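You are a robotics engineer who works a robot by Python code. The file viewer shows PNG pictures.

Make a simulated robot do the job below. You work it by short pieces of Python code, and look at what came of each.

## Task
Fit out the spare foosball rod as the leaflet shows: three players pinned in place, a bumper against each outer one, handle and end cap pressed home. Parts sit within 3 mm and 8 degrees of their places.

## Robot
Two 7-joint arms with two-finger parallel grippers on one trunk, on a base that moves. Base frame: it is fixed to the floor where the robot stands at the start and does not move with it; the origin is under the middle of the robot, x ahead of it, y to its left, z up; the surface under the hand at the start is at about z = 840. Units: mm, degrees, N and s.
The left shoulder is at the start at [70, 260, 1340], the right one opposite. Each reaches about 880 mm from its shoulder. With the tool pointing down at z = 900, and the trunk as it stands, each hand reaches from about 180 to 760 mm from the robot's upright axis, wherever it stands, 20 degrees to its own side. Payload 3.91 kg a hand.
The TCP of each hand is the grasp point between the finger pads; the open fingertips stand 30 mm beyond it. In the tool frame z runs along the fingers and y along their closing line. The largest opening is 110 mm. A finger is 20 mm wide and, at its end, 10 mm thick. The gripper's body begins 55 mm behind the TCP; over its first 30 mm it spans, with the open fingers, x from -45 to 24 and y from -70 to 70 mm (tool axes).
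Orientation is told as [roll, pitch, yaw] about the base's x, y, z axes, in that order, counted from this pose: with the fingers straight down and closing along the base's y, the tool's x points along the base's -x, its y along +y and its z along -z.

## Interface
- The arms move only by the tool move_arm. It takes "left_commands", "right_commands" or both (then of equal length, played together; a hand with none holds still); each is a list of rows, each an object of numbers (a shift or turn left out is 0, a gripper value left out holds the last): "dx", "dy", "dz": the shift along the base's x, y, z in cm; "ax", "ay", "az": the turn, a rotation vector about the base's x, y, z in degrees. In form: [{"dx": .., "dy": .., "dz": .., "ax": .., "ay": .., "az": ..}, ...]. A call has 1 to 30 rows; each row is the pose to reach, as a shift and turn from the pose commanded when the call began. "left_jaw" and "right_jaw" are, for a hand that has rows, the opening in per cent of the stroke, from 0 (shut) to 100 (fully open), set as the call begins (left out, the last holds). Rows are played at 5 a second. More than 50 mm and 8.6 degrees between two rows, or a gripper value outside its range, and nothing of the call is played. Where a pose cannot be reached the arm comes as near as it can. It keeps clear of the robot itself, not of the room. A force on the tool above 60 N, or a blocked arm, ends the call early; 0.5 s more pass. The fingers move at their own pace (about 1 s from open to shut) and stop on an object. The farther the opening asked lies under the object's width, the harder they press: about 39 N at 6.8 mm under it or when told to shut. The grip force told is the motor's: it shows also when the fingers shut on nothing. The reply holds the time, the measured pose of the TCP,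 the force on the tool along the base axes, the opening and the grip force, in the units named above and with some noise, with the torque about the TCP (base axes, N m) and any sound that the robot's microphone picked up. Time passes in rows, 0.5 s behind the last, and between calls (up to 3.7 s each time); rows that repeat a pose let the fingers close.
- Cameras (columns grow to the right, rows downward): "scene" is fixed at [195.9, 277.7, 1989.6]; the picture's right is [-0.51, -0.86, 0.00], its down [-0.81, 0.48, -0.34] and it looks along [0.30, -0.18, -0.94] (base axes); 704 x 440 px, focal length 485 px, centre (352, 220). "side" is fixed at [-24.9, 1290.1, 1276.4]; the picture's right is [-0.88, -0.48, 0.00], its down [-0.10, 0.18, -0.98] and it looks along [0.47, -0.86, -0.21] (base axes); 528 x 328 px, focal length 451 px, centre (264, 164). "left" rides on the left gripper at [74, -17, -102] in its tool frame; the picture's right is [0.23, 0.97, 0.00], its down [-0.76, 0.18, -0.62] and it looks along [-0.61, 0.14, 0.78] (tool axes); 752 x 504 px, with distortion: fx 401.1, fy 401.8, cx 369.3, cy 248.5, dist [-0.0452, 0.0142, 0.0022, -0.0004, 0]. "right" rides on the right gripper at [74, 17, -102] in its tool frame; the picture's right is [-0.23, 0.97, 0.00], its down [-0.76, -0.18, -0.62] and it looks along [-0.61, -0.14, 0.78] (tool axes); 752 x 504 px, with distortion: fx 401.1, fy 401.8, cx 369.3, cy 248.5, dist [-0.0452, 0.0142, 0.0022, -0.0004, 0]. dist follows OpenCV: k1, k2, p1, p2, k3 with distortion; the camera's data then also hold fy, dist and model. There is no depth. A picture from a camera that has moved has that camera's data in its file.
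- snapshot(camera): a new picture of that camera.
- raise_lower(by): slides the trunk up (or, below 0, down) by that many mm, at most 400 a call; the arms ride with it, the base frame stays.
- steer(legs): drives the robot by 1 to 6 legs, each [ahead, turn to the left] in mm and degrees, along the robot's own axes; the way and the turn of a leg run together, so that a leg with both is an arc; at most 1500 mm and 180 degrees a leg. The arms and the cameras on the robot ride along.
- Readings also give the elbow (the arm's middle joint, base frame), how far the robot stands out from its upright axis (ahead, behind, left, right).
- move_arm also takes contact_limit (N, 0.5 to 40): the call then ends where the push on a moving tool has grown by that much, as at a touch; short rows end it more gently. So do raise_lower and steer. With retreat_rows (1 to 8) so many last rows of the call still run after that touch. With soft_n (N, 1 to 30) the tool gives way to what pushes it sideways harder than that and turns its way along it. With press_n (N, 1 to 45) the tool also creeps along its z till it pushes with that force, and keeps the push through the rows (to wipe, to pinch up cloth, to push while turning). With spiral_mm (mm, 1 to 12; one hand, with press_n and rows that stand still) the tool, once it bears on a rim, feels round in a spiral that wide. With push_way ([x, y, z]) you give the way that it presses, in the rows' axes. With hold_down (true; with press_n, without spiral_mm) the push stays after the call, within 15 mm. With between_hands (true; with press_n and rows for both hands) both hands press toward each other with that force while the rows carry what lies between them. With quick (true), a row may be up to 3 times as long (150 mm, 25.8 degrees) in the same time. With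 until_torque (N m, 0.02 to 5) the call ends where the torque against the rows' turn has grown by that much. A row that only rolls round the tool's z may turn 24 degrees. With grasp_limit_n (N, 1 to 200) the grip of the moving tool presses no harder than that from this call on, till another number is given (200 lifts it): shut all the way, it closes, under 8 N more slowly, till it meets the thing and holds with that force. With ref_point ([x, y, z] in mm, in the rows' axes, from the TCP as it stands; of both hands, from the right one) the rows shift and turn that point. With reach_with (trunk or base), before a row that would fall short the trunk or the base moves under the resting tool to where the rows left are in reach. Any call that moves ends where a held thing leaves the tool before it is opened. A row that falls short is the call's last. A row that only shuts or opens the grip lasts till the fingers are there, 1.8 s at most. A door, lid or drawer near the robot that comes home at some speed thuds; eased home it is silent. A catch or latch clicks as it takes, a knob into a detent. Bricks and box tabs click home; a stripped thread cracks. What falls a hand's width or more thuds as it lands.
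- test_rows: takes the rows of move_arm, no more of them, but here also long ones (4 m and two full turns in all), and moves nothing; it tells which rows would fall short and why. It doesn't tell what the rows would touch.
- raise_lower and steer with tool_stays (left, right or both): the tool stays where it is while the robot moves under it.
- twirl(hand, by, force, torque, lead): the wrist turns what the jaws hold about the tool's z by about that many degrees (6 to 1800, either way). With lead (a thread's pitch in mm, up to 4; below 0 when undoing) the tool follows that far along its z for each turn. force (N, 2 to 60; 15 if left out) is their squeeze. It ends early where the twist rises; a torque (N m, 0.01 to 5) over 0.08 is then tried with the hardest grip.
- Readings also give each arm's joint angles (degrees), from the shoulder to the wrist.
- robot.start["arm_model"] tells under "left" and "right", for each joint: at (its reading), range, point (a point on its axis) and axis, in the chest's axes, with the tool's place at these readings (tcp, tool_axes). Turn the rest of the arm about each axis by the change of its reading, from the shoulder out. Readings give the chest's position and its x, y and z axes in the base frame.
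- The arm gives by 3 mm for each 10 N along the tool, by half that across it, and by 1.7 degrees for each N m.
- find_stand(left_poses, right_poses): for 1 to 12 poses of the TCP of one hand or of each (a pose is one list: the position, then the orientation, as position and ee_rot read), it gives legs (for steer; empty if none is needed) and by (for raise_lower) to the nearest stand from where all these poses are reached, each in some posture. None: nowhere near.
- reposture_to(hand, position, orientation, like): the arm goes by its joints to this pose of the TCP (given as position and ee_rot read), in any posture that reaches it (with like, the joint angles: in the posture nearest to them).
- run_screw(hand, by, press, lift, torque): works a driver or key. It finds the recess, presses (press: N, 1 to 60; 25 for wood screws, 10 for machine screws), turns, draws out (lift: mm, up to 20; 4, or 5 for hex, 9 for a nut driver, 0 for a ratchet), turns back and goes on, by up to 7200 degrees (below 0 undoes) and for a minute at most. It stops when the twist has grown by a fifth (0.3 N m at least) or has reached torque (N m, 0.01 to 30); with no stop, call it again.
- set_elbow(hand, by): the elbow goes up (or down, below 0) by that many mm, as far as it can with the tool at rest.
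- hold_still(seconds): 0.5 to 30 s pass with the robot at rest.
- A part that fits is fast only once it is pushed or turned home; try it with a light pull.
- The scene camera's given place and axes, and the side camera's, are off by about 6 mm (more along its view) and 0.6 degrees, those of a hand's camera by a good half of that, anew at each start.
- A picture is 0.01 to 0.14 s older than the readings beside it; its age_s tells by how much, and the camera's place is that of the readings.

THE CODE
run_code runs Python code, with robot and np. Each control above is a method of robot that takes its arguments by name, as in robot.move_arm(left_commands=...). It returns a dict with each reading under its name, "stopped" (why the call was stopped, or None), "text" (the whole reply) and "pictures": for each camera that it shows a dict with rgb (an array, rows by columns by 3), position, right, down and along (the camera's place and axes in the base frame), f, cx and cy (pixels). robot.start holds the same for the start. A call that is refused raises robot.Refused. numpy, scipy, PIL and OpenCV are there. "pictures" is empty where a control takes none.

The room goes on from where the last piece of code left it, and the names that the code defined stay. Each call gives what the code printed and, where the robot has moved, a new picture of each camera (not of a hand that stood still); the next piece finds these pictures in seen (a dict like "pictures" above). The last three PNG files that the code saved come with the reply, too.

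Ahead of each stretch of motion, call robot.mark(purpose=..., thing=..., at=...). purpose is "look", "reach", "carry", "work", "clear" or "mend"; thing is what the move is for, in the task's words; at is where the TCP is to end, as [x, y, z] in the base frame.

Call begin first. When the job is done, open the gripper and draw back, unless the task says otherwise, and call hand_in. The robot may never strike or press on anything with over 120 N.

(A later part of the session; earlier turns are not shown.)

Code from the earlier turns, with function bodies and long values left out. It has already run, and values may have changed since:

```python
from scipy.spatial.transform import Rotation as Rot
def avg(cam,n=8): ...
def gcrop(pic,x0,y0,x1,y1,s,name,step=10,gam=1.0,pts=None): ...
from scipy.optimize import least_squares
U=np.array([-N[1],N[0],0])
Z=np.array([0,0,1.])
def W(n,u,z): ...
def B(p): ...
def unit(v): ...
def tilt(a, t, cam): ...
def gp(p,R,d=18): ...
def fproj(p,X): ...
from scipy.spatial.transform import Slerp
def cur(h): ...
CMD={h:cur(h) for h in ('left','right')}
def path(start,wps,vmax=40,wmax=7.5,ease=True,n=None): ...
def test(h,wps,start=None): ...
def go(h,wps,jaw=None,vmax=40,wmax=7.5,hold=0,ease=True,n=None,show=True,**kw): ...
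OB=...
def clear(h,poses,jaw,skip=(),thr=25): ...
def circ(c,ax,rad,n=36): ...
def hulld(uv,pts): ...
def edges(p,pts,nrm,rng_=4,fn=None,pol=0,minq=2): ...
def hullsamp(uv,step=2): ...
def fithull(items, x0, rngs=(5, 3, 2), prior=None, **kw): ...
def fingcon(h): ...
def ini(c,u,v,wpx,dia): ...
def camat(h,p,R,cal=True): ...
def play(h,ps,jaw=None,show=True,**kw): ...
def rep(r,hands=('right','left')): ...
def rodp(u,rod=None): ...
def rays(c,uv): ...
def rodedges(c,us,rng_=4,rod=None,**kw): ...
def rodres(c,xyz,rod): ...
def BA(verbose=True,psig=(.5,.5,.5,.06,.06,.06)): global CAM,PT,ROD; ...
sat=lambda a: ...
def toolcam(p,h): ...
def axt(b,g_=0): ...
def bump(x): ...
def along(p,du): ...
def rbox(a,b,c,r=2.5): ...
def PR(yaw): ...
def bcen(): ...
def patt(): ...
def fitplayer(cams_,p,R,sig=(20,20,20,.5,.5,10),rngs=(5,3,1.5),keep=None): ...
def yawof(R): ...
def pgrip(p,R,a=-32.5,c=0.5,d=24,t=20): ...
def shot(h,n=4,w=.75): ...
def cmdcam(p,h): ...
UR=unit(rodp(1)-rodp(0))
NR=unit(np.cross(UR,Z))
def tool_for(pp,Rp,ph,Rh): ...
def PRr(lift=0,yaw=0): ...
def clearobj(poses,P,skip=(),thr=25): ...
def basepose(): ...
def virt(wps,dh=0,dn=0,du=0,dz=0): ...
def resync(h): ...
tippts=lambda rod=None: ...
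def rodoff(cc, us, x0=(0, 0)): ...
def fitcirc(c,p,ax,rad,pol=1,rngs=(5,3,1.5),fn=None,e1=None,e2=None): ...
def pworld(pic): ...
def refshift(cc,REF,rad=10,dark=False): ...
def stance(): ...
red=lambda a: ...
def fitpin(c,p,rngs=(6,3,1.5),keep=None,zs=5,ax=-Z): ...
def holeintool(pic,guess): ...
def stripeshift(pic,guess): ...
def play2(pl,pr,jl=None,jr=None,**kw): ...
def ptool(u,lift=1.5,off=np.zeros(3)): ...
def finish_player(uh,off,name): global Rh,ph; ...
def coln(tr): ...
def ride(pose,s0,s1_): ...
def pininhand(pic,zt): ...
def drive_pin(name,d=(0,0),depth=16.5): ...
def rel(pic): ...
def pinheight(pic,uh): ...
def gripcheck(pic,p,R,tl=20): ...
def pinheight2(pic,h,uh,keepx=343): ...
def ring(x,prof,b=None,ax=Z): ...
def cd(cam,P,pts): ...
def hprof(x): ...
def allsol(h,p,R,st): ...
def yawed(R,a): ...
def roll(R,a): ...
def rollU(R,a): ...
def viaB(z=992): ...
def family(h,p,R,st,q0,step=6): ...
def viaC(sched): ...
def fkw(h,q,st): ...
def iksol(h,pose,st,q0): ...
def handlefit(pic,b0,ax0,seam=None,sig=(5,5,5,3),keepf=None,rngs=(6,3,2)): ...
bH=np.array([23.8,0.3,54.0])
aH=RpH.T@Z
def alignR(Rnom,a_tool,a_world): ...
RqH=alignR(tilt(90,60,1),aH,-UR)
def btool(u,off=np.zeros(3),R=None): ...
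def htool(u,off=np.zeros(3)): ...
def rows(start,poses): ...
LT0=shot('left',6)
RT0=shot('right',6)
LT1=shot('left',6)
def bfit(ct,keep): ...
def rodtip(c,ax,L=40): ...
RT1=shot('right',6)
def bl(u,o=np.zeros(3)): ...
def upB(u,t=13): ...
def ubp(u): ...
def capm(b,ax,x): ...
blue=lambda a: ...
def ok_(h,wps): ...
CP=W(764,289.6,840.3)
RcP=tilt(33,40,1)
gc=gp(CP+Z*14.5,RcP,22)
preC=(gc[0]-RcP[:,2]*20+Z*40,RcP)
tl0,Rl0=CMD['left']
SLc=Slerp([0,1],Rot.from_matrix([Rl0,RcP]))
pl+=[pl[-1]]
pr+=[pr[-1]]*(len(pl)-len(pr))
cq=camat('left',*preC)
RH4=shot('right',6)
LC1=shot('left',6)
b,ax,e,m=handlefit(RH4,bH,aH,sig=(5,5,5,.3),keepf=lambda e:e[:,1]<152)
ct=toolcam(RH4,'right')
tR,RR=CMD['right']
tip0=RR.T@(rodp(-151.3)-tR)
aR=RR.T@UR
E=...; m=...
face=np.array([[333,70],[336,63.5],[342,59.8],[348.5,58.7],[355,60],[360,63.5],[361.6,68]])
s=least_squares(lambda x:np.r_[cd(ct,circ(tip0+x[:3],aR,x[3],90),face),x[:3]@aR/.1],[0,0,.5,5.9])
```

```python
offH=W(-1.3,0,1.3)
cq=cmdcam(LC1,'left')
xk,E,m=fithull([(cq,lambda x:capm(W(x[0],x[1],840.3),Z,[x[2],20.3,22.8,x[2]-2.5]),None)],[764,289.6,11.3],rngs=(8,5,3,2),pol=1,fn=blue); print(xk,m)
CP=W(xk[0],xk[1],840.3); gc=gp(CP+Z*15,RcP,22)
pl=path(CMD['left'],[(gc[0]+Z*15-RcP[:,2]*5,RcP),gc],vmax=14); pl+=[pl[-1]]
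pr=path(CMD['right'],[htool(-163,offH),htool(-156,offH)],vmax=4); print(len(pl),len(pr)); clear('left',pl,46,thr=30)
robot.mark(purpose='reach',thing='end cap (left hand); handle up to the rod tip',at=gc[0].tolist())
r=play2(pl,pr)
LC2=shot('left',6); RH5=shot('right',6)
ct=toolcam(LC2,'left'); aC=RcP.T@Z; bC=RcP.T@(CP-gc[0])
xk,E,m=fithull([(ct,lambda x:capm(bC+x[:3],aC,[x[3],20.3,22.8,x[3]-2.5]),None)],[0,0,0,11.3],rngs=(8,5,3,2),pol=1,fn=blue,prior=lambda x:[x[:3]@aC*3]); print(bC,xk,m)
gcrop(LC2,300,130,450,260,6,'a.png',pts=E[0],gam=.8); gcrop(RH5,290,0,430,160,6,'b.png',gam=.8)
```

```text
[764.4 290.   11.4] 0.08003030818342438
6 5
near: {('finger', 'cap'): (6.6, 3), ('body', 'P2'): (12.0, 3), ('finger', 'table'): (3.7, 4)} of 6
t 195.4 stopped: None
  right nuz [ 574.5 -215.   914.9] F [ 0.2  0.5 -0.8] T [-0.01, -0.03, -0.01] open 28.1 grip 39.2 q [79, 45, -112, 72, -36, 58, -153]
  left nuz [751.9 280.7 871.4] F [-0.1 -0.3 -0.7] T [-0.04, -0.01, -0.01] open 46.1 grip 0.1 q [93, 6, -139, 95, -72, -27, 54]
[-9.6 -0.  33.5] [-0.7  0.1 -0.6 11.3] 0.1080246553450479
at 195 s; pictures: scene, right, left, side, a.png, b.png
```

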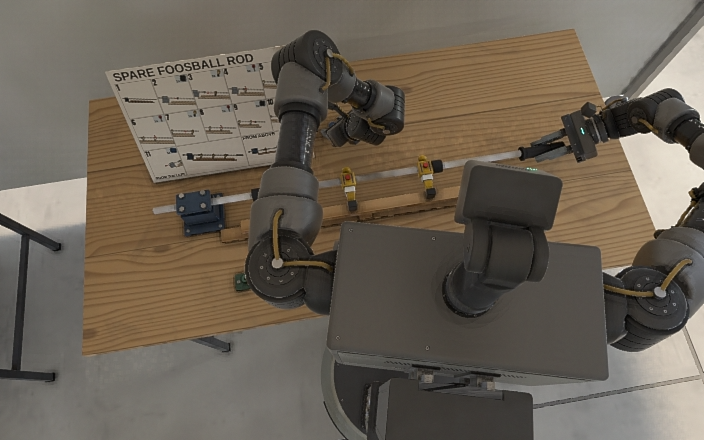

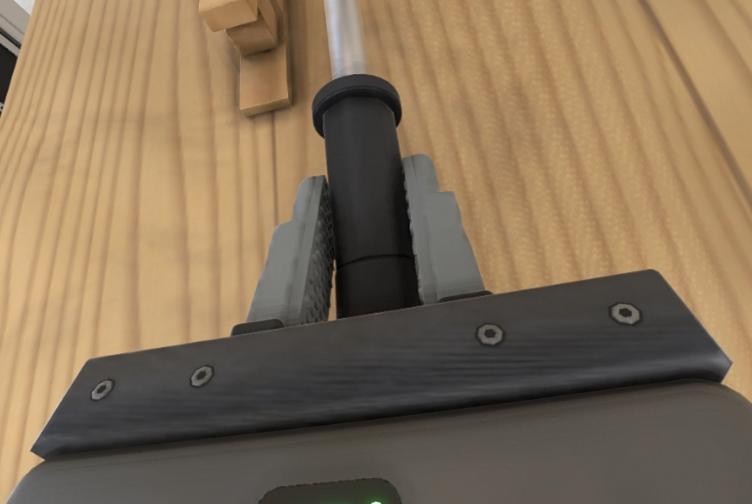

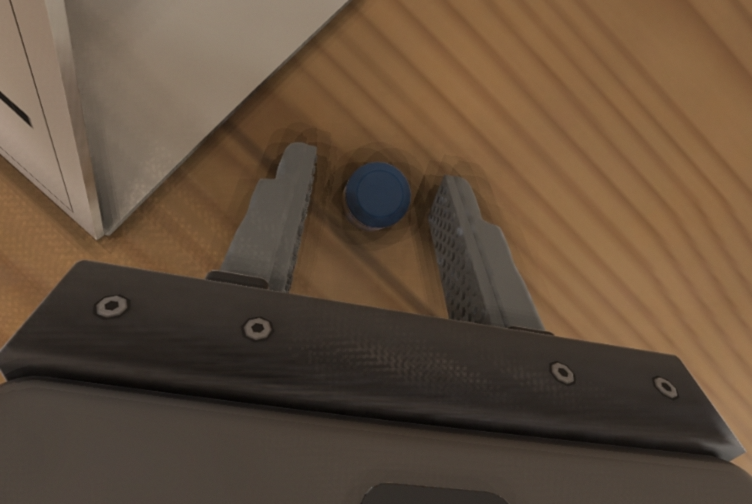

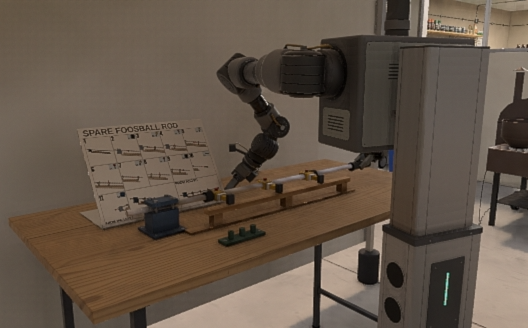

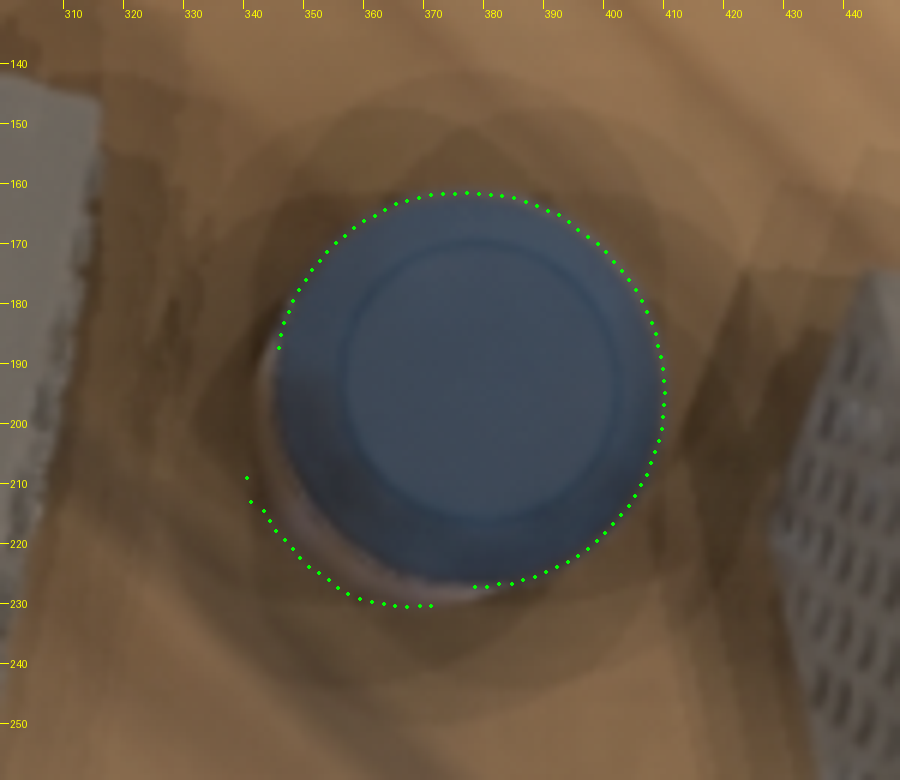

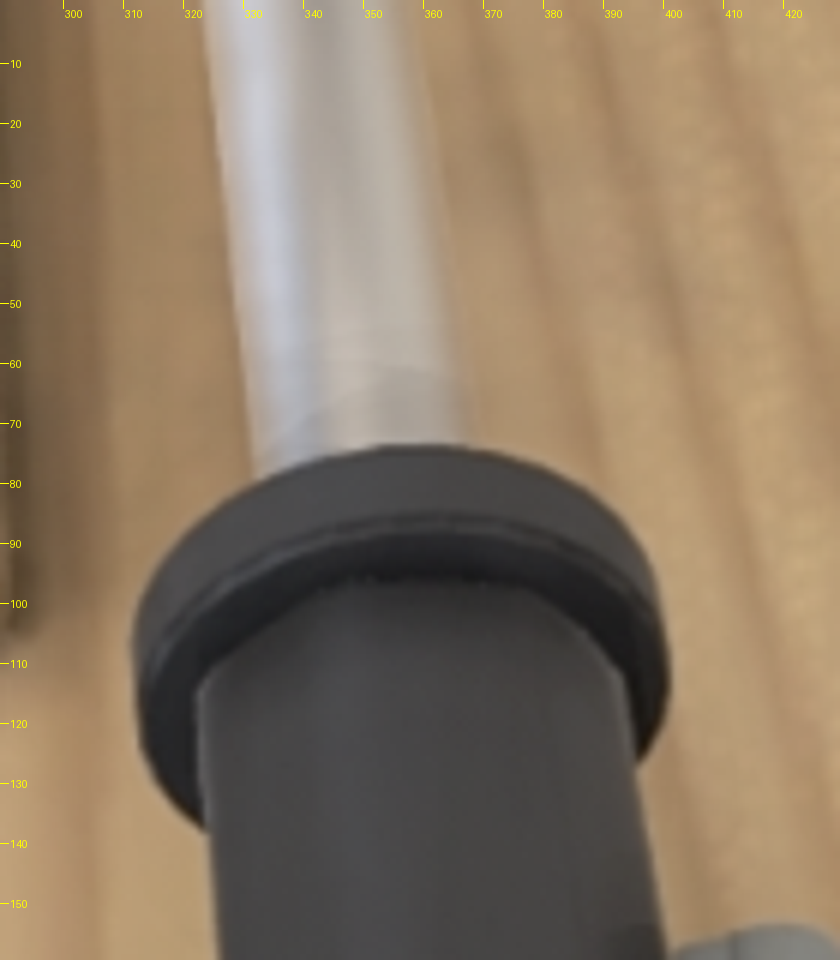

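```python
keepL=CMD['left']
pr=path(CMD['right'],[htool(-115,offH)],vmax=4,ease=False); pr+=[pr[-1]]*2
robot.mark(purpose='carry',thing='handle on to the rod',at=pr[-1][0].tolist())
r=play2([CMD['left']],pr,jl=0,contact_limit=12); CMD['left']=keepL
print([l for l in r['text'].split('\n') if 'heard' in l or 'stop' in l])
print('mouth at',B(cur('right')[0]+RqH@bH))
```

```text
t 196.8 stopped: stopped in row 5 (right hand): the force on the tool changed by as much as was asked; the commanded pose now lies on the row's line, as far along as the tool got
  right nuz [ 575.4 -209.   917.7] F [-0.   1.7  4.3] T [0.28, 0.03, 0.04] open 28.1 grip 39.0 q [79, 45, -111, 73, -36, 58, -152]
  left nuz [753.  282.1 872.4] F [-0.1 -0.  -0.2] T [-0.01, 0.05, -0.01] open 21.8 grip 39.4 q [93, 6, -139, 95, -72, -27, 54]
  text ["stopped in row 5 (right hand): the force on the tool changed by as much as was asked; the commanded pose now lies on the row's line, as far along as the tool got"]
["stopped in row 5 (right hand): the force on the tool changed by as much as was asked; the commanded pose now lies on the row's line, as far along as the tool got"]
mouth at [ 576.4 -149.8  912. ]
at 197 s; pictures: scene, right, left, side
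```

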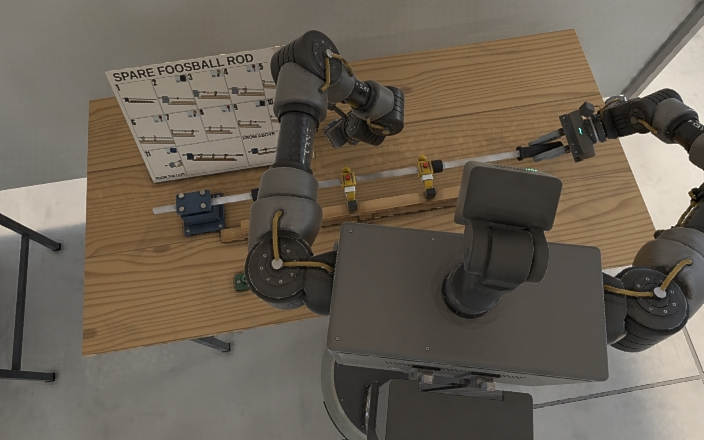

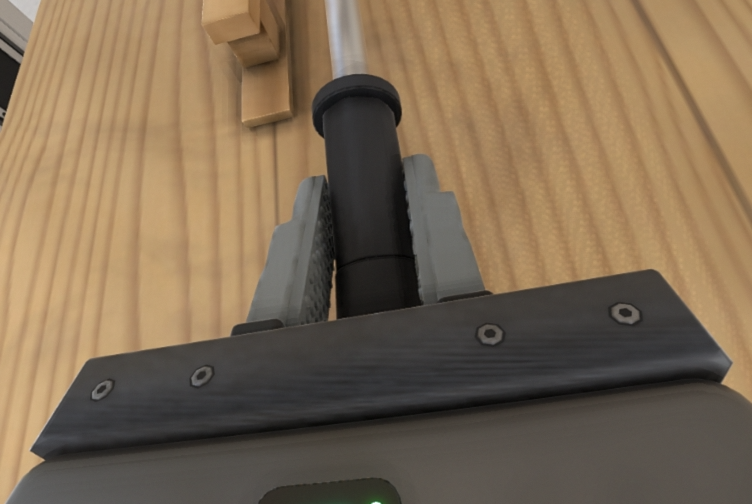

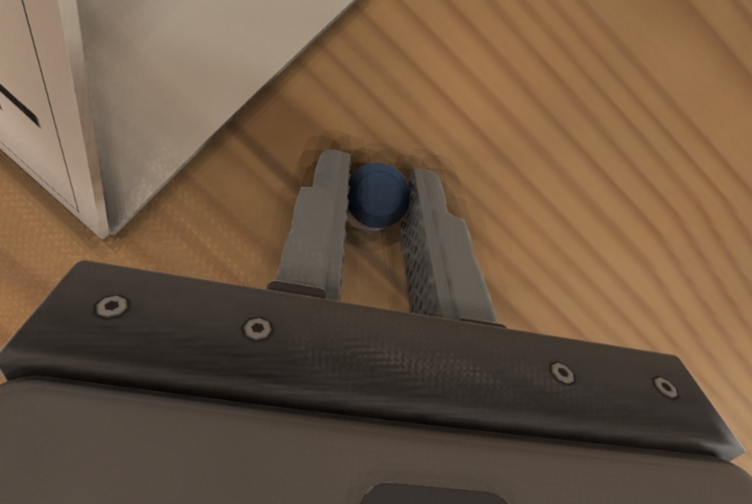

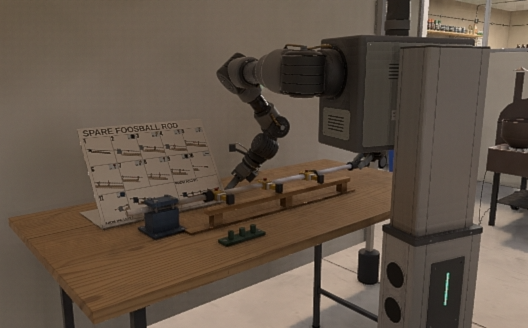

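```python
un=(CMD['right'][0]+RqH@bH)@U; print(un); CMD['right']=htool(un,offH)
offH=offH+W(0,0,2.0)
r=go('right',[htool(un+1,offH),htool(-120,offH)],vmax=3.5,ease=False,hold=2,contact_limit=14)
print('mouth at',B(cur('right')[0]+RqH@bH))
```

```text
-150.0274473463824
t 199.8 stopped: None
  right nuz [ 575.9 -179.8  918.4] Fm [ 0.  -0.2  0.8] T [0.06, 0.01, -0.03] open 28.1 grip 39.1 q [78, 44, -109, 78, -35, 53, -149]
  cam-pose [ 576.3 -178.9  919.4] err [ 1.  -0.2  1.4] [0.08, -0.31, 0.08]
mouth at [ 576.8 -120.2  913. ]
at 200 s; pictures: scene, right, side
```

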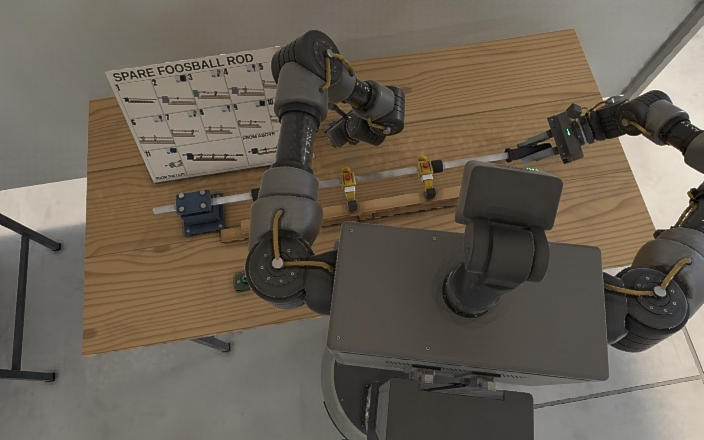

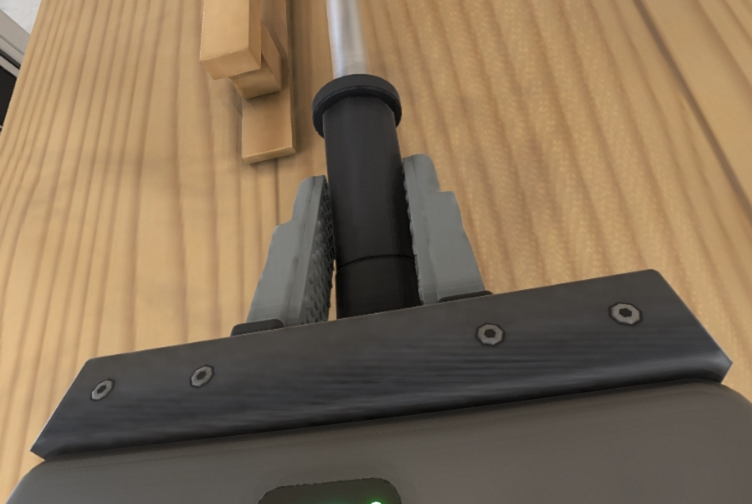

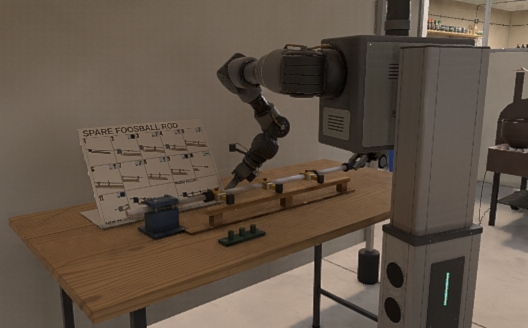

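```python
offH=offH+W(0,0,.3)
robot.mark(purpose='work',thing='handle pressed home',at=htool(-81,offH)[0].tolist())
r=go('right',[htool(-60,offH)],vmax=3,ease=False,hold=1,contact_limit=30)
print('mouth at',B(cur('right')[0]+RqH@bH))
RH6=shot('right',4); b6,ax,e,m=handlefit(RH6,b,aH,sig=(5,5,5,.3),keepf=lambda e:e[:,1]<152); print(b6,B(RqH@(b6-b)),m)
```

```text
t 204.4 stopped: stopped in row 20 (right hand): the force on the tool changed by as much as was asked; the commanded pose now lies on the row's line, as far along as the tool got
  right nuz [ 575.2 -141.9  919.4] F [ 2.6 -5.8 -0.7] T [-0.06, 0.03, -0.05] open 28.1 grip 38.9 q [76, 44, -105, 84, -34, 46, -145]
  text ['heard: snap', "stopped in row 20 (right hand): the force on the tool changed by as much as was asked; the commanded pose now lies on the row's line, as far along as the tool got"]
  cam-pose [ 575.7 -142.6  919.3] err [  0.3 -23.9   1.1] [-0.24, -0.26, -0.08]
mouth at [576.2 -83.9 912.8]
[23.1  0.3 54.2] [-0.1  0.3 -0.3] 0.07864834469401671
at 204 s; pictures: scene, right, side
```

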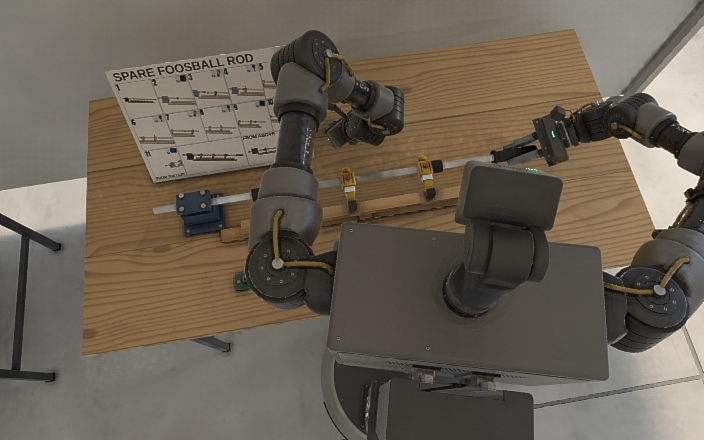

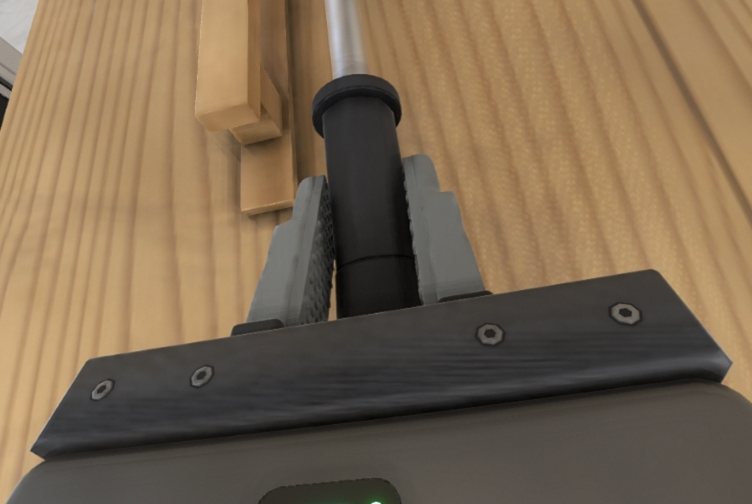

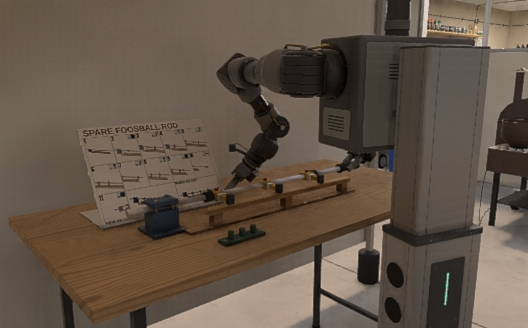

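```python
un=(CMD['right'][0]+RqH@bH)@U; CMD['right']=htool(un,offH); print(un)
robot.mark(purpose='work',thing='handle, light pull to check it is fast',at=htool(un-4,offH)[0].tolist())
r=go('right',[htool(un-4.5,offH)],vmax=2,ease=False,hold=3)
RH7=shot('right',4); b7,ax,e,m=handlefit(RH7,b,aH,sig=(5,5,5,.3),keepf=lambda e:e[:,1]<152); print(b7,B(RqH@(b7-b6)),m)
import cv2
g6=cv2.cvtColor(RH6['rgb'].astype(np.uint8),cv2.COLOR_RGB2GRAY).astype(np.float32); g7=cv2.cvtColor(RH7['rgb'].astype(np.uint8),cv2.COLOR_RGB2GRAY).astype(np.float32)
print('rail shift px',cv2.phaseCorrelate(g6[80:160,185:265],g7[80:160,185:265],cv2.createHanningWindow((80,80),cv2.CV_32F)))
```

```text
-83.92478179773602
t 206.0 stopped: None
  right nuz [ 575.2 -141.9  919.4] Fm [3.3 1.7 0.6] T [0.02, 0.02, -0.06] open 28.1 grip 39.2 q [76, 44, -106, 83, -34, 47, -145]
  cam-pose [ 575.8 -142.6  919.2] err [0.4 4.5 1. ] [-0.21, -0.26, -0.07]
[23.1  0.3 54.1] [ 0.  -0.1  0.1] 0.07502554887474844
rail shift px ((-0.12421031257628812, 0.13098627780090055), 1.0668115359544754)
at 206 s; pictures: scene, side
```

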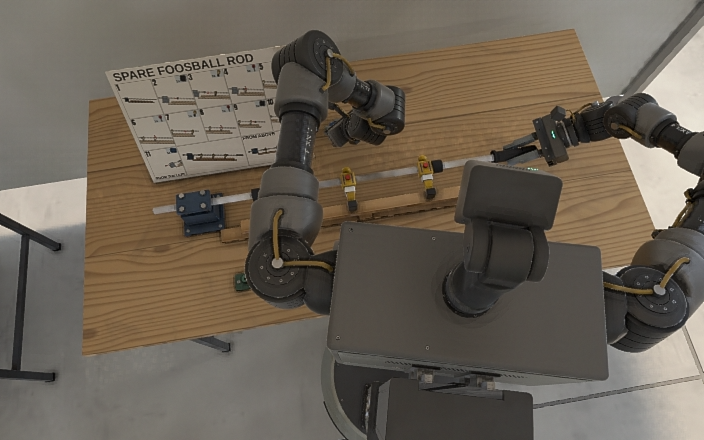

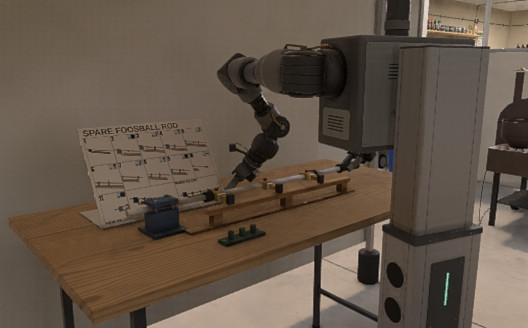

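```python
r=go('right',[htool(un-8,offH)],vmax=2,ease=False,hold=3)
RH7=shot('right',4); b7,ax,e,m=handlefit(RH7,b,aH,sig=(5,5,5,.3),keepf=lambda e:e[:,1]<152); print(b7,B(RqH@(b7-b6)),m)
g7=cv2.cvtColor(RH7['rgb'].astype(np.uint8),cv2.COLOR_RGB2GRAY).astype(np.float32)
print('rail shift px',cv2.phaseCorrelate(g6[80:160,185:265].copy(),g7[80:160,185:265].copy(),cv2.createHanningWindow((80,80),cv2.CV_32F)))
LC3=shot('left',6); ct=toolcam(LC3,'left')
cc_,rr,e=fitcirc(ct,bC+aC*22.8+np.array([-.7,.1,-.6]),aC,7.7,pol=0,rngs=(3,2,1.5),e1=np.array([0,1.,0]),e2=unit(np.cross([0,1,0],aC))); print(cc_-aC*22.8,rr,len(e))
xk,E,m=fithull([(ct,lambda x:capm(bC+x[:3],aC,[11.3,20.3,22.8,8.8]),lambda e:(np.abs(e[:,0]-377)<22)&((e[:,1]<195)|(e[:,0]>380)))],[-.7,.1,-.6],rngs=(4,3,2),pol=1,fn=blue,prior=lambda x:[x[:3]@aC*3]); print(bC+xk,m)
gcrop(LC3,300,130,450,260,6,'a.png',pts=np.r_[e,E[0]],gam=.7)
```

```text
t 207.0 stopped: None
  right nuz [ 575.2 -141.9  919.4] Fm [2.4 7.9 0.1] T [-0.02, 0.06, -0.12] open 28.1 grip 38.9 q [76, 44, -106, 83, -34, 47, -145]
  cam-pose [ 575.8 -142.6  919.2] err [0.5 8.  1. ] [-0.19, -0.26, -0.04]
[23.1  0.3 54.2] [ 0. -0.  0.] 0.07935131008135521
rail shift px ((0.029515998882502004, 0.19014400874599602), 0.7411750115454196)
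[-10.4   0.   32.8] 7.707492830832494 32
[-10.5  -0.1  32.8] 0.08982343139356885
at 207 s; pictures: scene, side, a.png
```

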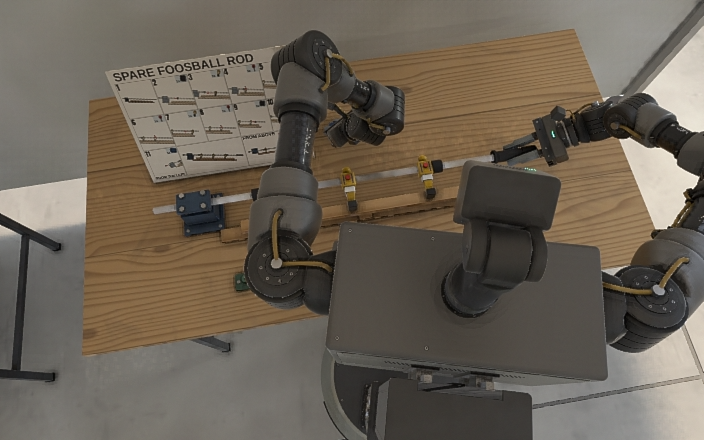

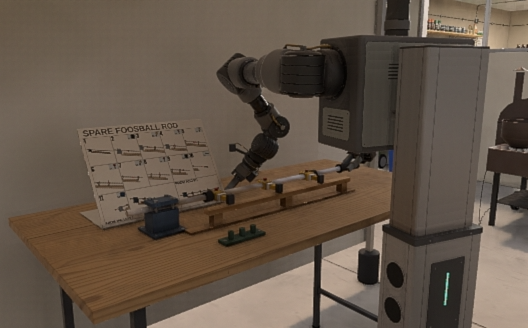

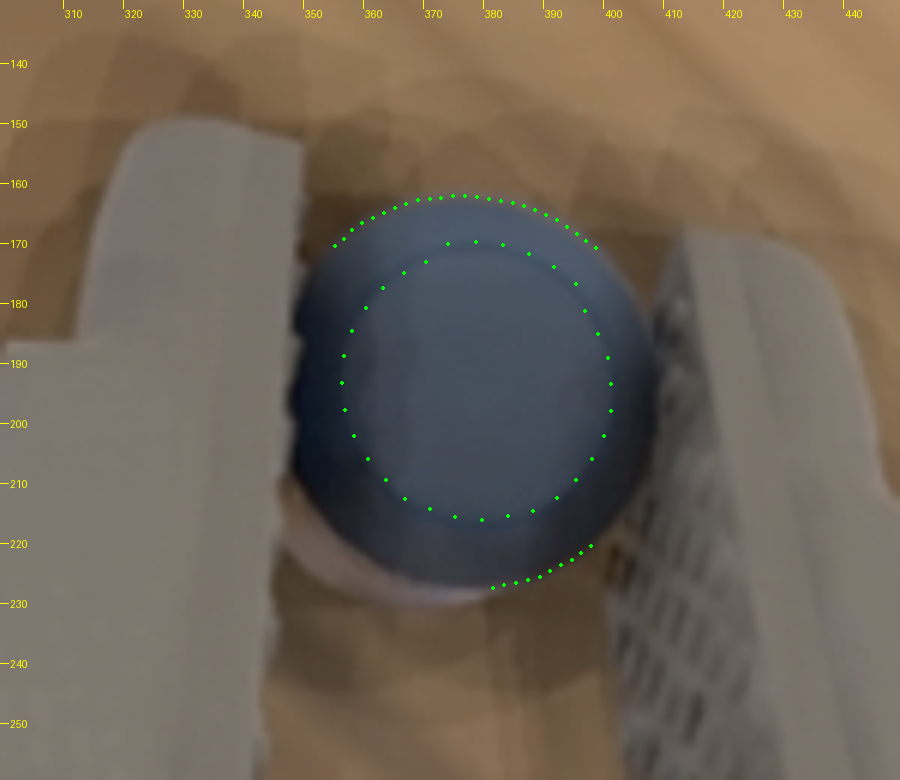

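```python
bC=np.array([-10.45,0,32.8])
OB['H']=((560,594),(-196,-83),(891,926)); OB.pop('cap',None)
RqC=alignR(rollU(tilt(-90,50,-1),-25),aC,UR); upC=-RqC[:,2]+UR*(RqC[:,2]@UR); upC=unit(upC); print(B(upC))
def ctool(u,off=np.zeros(3)): return rodp(u)+off-RqC@bC,RqC
hov=ctool(772,upC*24)
cq=camat('left',*hov); print('rod end px',fproj(cq,rodp(745.5)),fproj(cq,rodp(690)),'cap px',fproj(cq,hov[0]+RqC@bC))
SLc=Slerp([0,1],Rot.from_matrix([RcP,RqC]))
wl=[(CMD['left'][0]+W(-6,-2,36),RcP),(W(690,320,962),SLc(.28).as_matrix()),(W(645,480,995),SLc(.58).as_matrix()),(W(605,650,1002),SLc(.85).as_matrix()),(hov[0]+W(4,-15,40),SLc(.98).as_matrix()),hov]
pl=path(CMD['left'],wl,vmax=40); pl+=[pl[-1]]
clear('left',pl,22,thr=40)
print([np.round(B(p_+R_@bC)).astype(int).tolist() for p_,R_ in pl])
tr0=CMD['right'][0]
pr=path(CMD['right'],[(tr0-RqH[:,2]*35+Z*15,RqH),(tr0-RqH[:,2]*70+W(-30,0,75),RqH)],vmax=22)
clear('right',pr,56,thr=30); print(len(pl),len(pr))
print(robot.test_rows(left_commands=rows(CMD['left'],pl),right_commands=rows(CMD['right'],pr+[pr[-1]]*(len(pl)-len(pr))))['text'])
test('left',wl+[ctool(755),ctool(715)])
```

```text
[-0.4  0.   0.9]
rod end px [369.6 159. ] [355.8 180.7] cap px [369.1 202.3]
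near: {('finger', 'table'): (29.7, 0), ('body', 'P2'): (20.7, 0), ('finger', 'leaflet'): (30.5, 2), ('finger', 'P1'): (33.9, 9), ('finger', 'clamp'): (28.9, 12), ('finger', 'rod'): (31.8, 19)} of 20
[[760, 288, 866], [749, 286, 890], [729, 290, 907], [709, 301, 919], [695, 317, 930], [685, 343, 941], [673, 379, 951], [662, 419, 960], [650, 457, 967], [641, 493, 971], [632, 530, 975], [623, 567, 979], [614, 604, 982], [604, 642, 984], [592, 685, 982], [581, 726, 977], [573, 755, 969], [570, 768, 947], [569, 772, 929], [569, 772, 929]]
near: {('finger', 'rod'): (19.1, 0), ('finger', 'H'): (10.4, 1), ('body', 'H'): (26.0, 0)} of 7
20 7
every row is in reach
every row is in reach
at 207 s; pictures: scene, side
```

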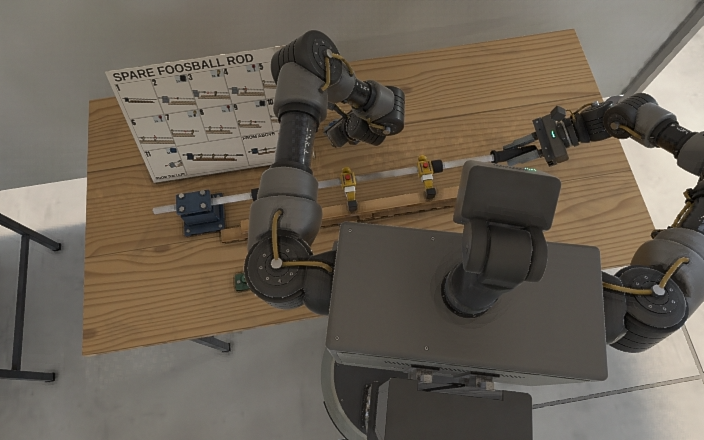

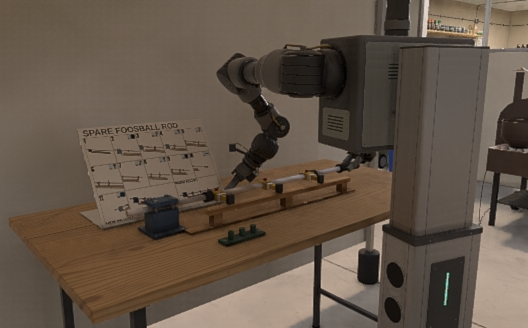

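```python
hov=ctool(770,upC*32); wl[-2]=(hov[0]+W(5,-22,34),SLc(.98).as_matrix()); wl[-1]=hov
pl=path(CMD['left'],wl,vmax=40); pl+=[pl[-1]]; clear('left',pl,22,thr=30)
tx=robot.test_rows(left_commands=rows(CMD['left'],pl),right_commands=rows(CMD['right'],pr+[pr[-1]]*(len(pl)-len(pr))))['text']; print(tx)
if 'every row' in tx:
    robot.mark(purpose='clear',thing='handle',at=pr[-1][0].tolist())
    r=play('right',[CMD['right']],jaw=56,show=False)
    robot.mark(purpose='carry',thing='end cap to the left end of the rod',at=hov[0].tolist())
    r=play2(pl,pr)
    LC4=shot('left',6); gcrop(LC4,300,90,450,260,6,'a.png',gam=.7)
```

```text
near: {('finger', 'table'): (29.4, 0), ('body', 'P2'): (20.6, 0), ('finger', 'clamp'): (28.0, 14)} of 20
every row is in reach
t 213.4 stopped: None
  right nuz [ 543.8 -207.7 1027.2] F [-0.5 -0.8 -0.3] T [0.02, 0.01, 0.02] open 56.0 grip 0.1 q [90, 56, -106, 92, -43, 54, -144]
  left nuz [561.2 798.7 948.7] F [-0.2 -0.1 -1.1] T [0.0, 0.0, 0.0] open 21.8 grip 39.1 q [91, 97, -131, 55, -55, 76, -31]
at 213 s; pictures: scene, right, left, side, a.png
```

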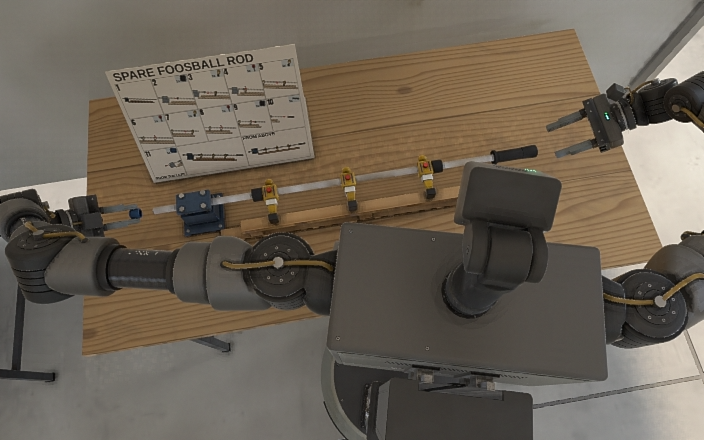

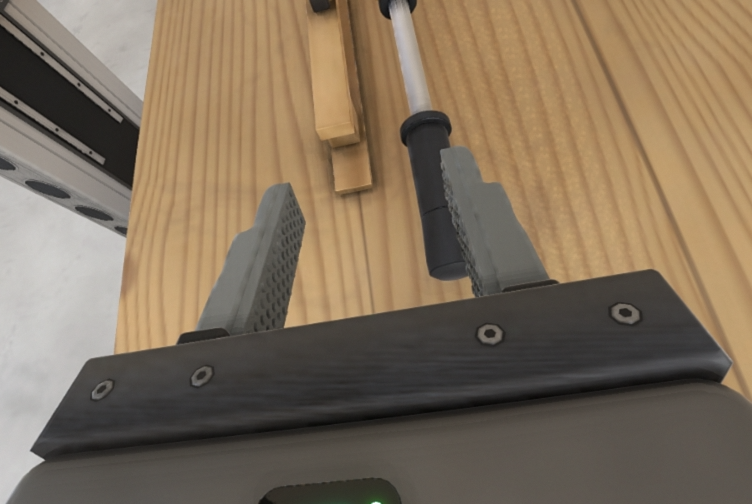

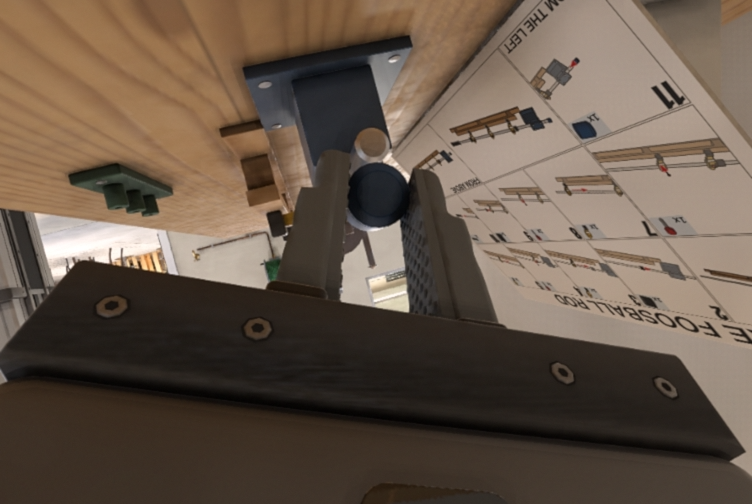

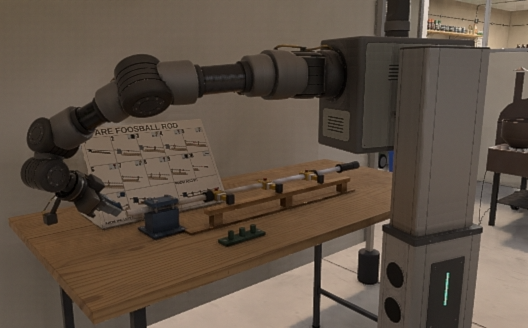

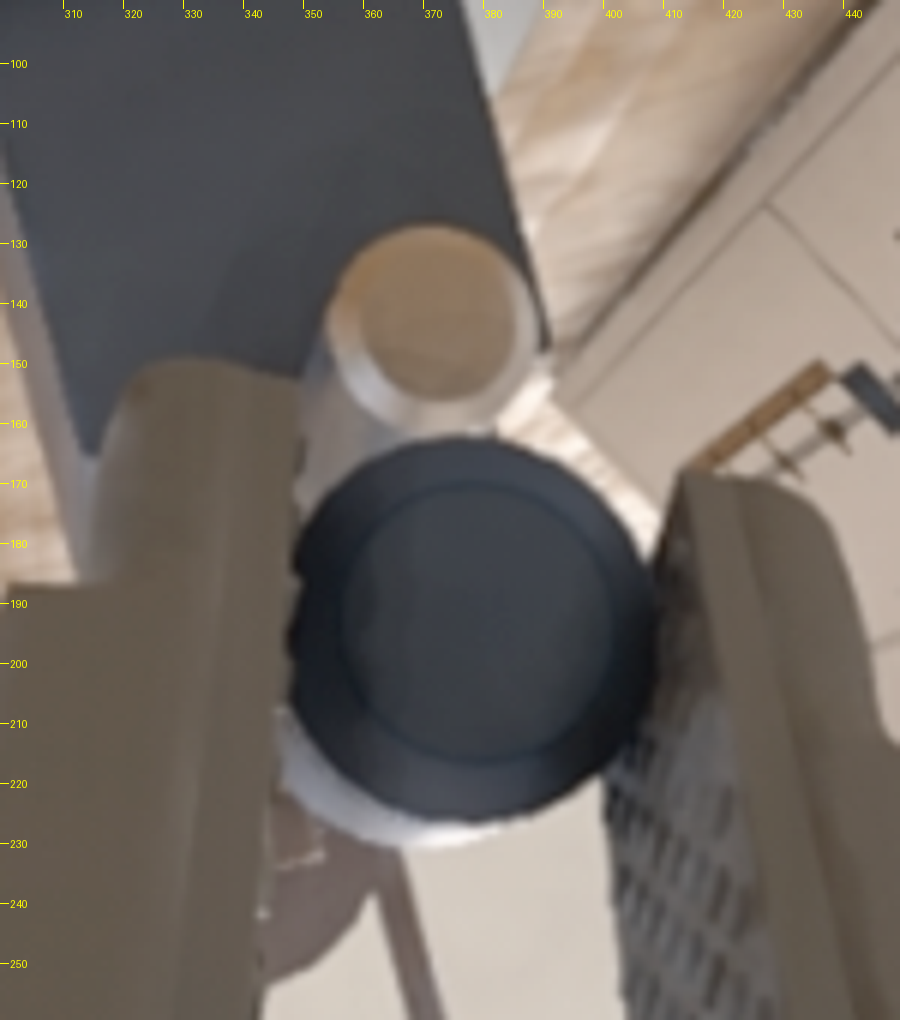

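```python
cq=cmdcam(LC4,'left'); ct=toolcam(LC4,'left'); tL,RL=CMD['left']; print(B(tL),B(LC4['meas'][0]),np.round(B(Rot.from_matrix(LC4['meas'][1]@RL.T).as_rotvec(degrees=True)),2))
x=np.zeros(3); p0=rodp(745.5)
for rg in (4,2,1.5):
    E=[]
    for rr,du,keep in ((6,0,lambda e:e[:,1]>139),(8,-2,lambda e:(e[:,1]<140))):
        uv=fproj(cq,circ(p0+x+UR*du,UR,rr,48)); nn=uv-uv.mean(0); nn/=np.linalg.norm(nn,axis=1)[:,None]
        if rg==4: uv=uv+np.array([372.5,143.3])-fproj(cq,p0)
        e,ok=edges(cq,uv,nn,rg if rg<4 else 2.5,pol=0); ok&=keep(e); E.append((rr,du,e[ok]))
    s=least_squares(lambda x:np.concatenate([hulld(fproj(cq,circ(p0+x+UR*du,UR,rr,64)),e) for rr,du,e in E]+[[x@UR/.5]]),x,loss='cauchy',f_scale=.4); x=s.x
    print(B(x),np.median(np.abs(s.fun)))
offC=x-UR*(x@UR); uEnd=745.5+x@UR
cc_,rr,e=fitcirc(ct,bC+aC*22.8,aC,7.7,pol=0,rngs=(3,2,1.5),e1=np.array([0,1.,0]),e2=unit(np.cross([0,1,0],aC))); print('cap',cc_-aC*22.8)
gcrop(LC4,340,115,410,175,12,'a.png',gam=.8,pts=np.concatenate([e_ for _,_,e_ in E]))
sc=avg('scene',8); gcrop(sc,110,190,190,235,11,'b.png',gam=.7)
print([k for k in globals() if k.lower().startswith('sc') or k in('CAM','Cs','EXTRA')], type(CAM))
```

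```text
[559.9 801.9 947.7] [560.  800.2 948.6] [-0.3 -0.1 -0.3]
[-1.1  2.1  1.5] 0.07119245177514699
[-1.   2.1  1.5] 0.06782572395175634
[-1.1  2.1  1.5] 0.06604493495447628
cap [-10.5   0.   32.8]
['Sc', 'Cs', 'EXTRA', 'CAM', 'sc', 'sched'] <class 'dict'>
at 213 s; pictures: a.png, b.png
```

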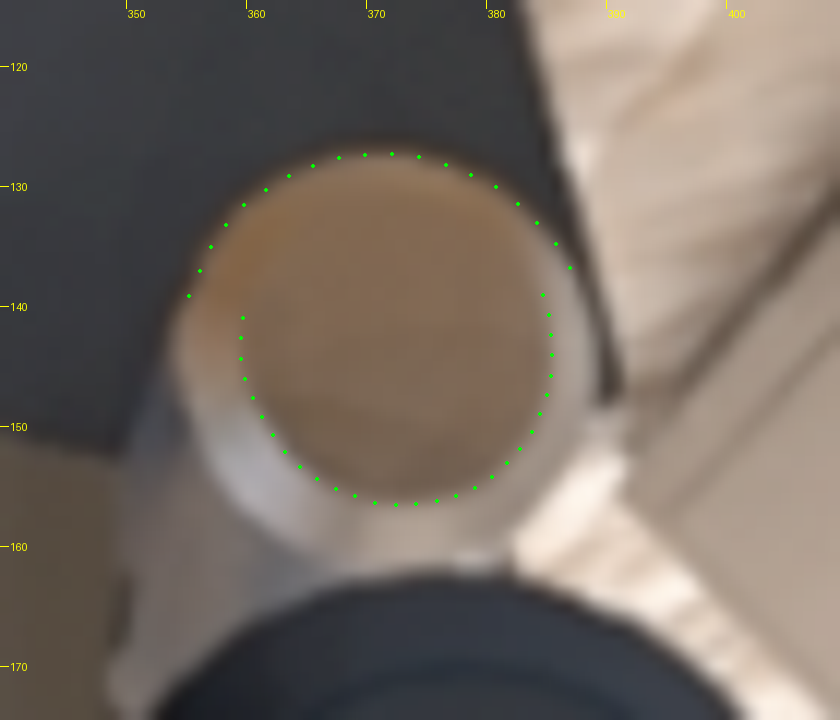

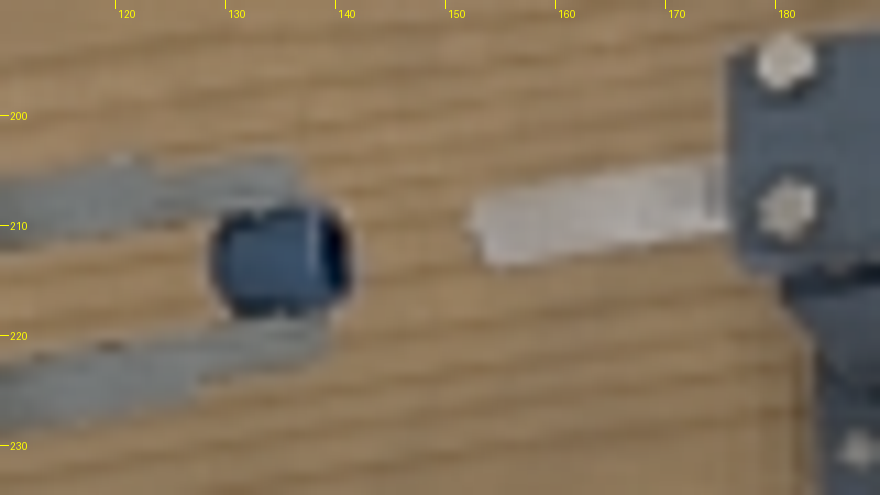

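```python
robot.mark(purpose='carry',thing='end cap on to the rod',at=ctool(738,offC)[0].tolist())
r=go('left',[ctool(762,offC+upC*5),ctool(754,offC)],vmax=12,hold=1)
LC5=shot('left',4); gcrop(LC5,300,130,450,260,6,'a.png',gam=.7)
if not r['stopped']:
    r=go('left',[ctool(738,offC)],vmax=2.5,ease=False,hold=2,contact_limit=10)
print('mouth at',B(cur('left')[0]+RqC@bC))
```

```text
t 214.5 stopped: None
  left nuz [575. 783. 922.] F [ 0.  -0.9 -0.4] T [0.01, 0.03, -0.03] open 21.8 grip 38.9 q [100, 98, -143, 60, -37, 72, -16]
  cam-pose [574.5 784.4 921.5] err [ 2.1 -1.5  1.3] [-0.28, -0.02, -0.28]
t 216.4 stopped: None
  left nuz [572.6 769.3 920.6] Fm [0.8 1.4 3.2] T [-0.08, -0.04, 0.03] open 21.8 grip 39.4 q [94, 100, -136, 66, -33, 69, -11]
  cam-pose [572.7 769.2 921.2] err [ 0.3 -0.7  1. ] [-0.46, -0.24, -0.31]
mouth at [578.1 737.4 909.4]
at 216 s; pictures: scene, left, side, a.png
```

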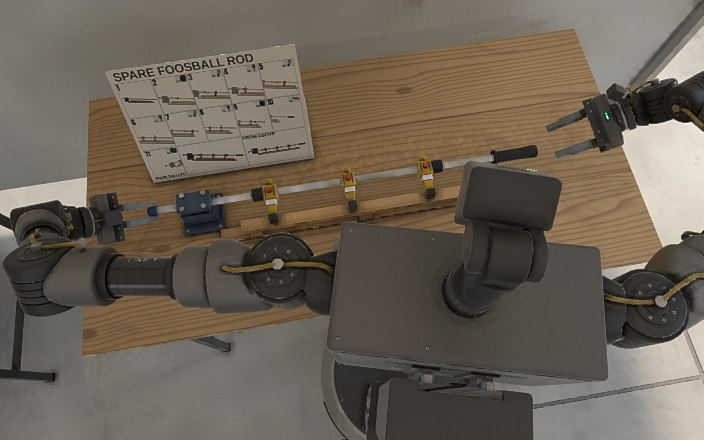

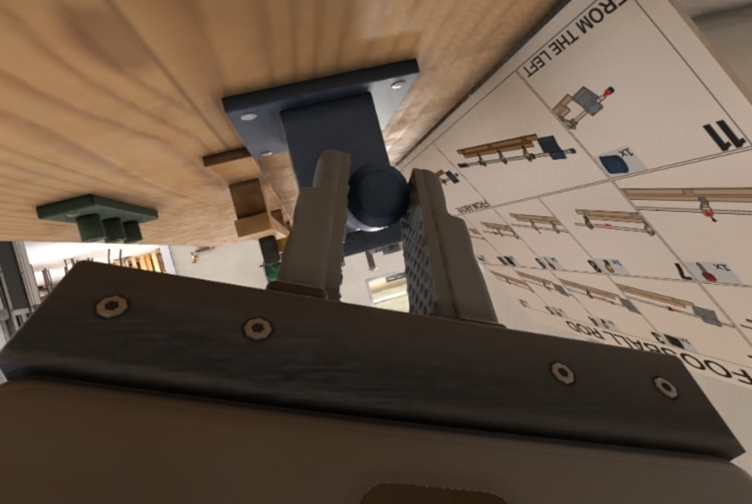

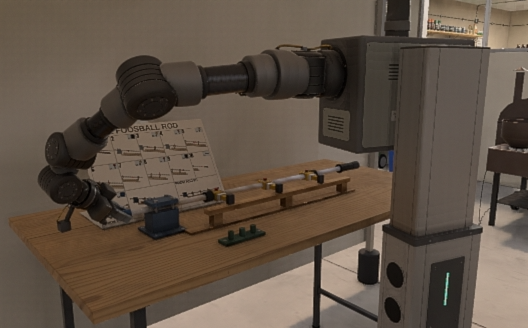

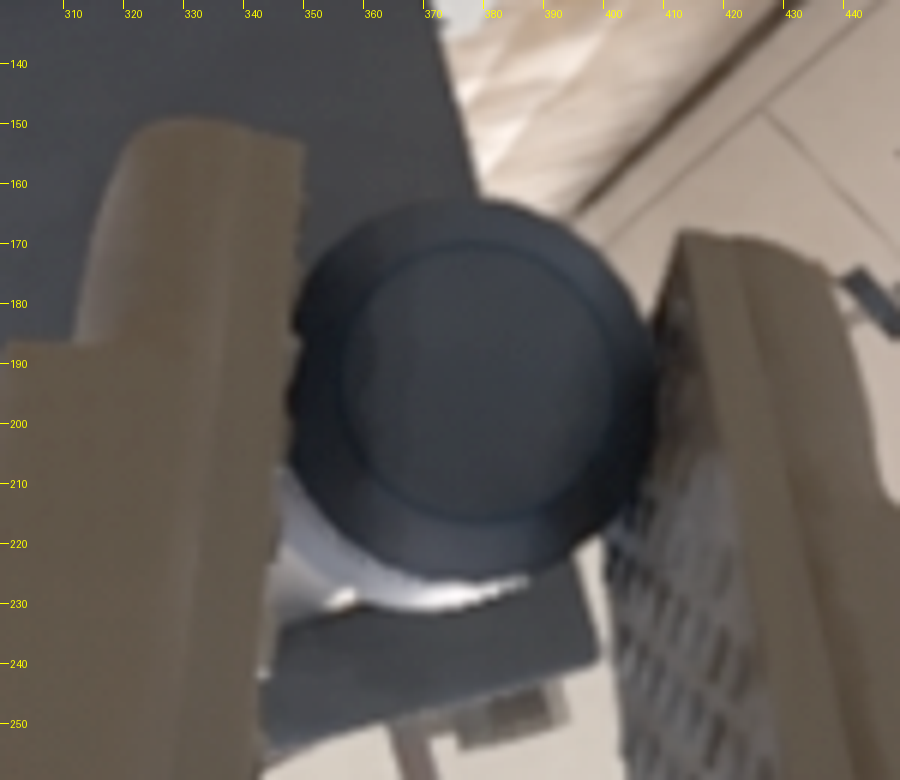

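```python
offC=offC+W(.2,0,1.0)
robot.mark(purpose='work',thing='end cap pressed home',at=ctool(728,offC)[0].tolist())
r=go('left',[ctool(736,offC),ctool(705,offC)],vmax=2.5,ease=False,hold=1,contact_limit=28)
print('mouth at',B(cur('left')[0]+RqC@bC))
LC6=shot('left',4); ct=toolcam(LC6,'left')
cc_,rr,e=fitcirc(ct,bC+aC*22.8,aC,7.7,pol=0,rngs=(3,2,1.5),e1=np.array([0,1.,0]),e2=unit(np.cross([0,1,0],aC))); print('cap',cc_-aC*22.8,rr)
gcrop(LC6,300,130,450,260,6,'a.png',gam=.7,pts=e)
```

```text
t 219.1 stopped: stopped in row 11 (left hand): the force on the tool changed by as much as was asked; the commanded pose now lies on the row's line, as far along as the tool got
  left nuz [573.4 761.8 922.8] F [ 1.5  4.  -0.2] T [0.06, -0.01, 0.06] open 21.8 grip 38.6 q [92, 101, -132, 70, -34, 66, -11]
  text ['heard: snap', "stopped in row 11 (left hand): the force on the tool changed by as much as was asked; the commanded pose now lies on the row's line, as far along as the tool got"]
  cam-pose [572.3 760.5 921.6] err [-0.1 23.7  0.4] [0.08, -0.21, 0.25]
mouth at [577.8 728.7 909.8]
cap [-10.4   0.1  32.9] 7.612870805577587
at 219 s; pictures: scene, left, side, a.png
```

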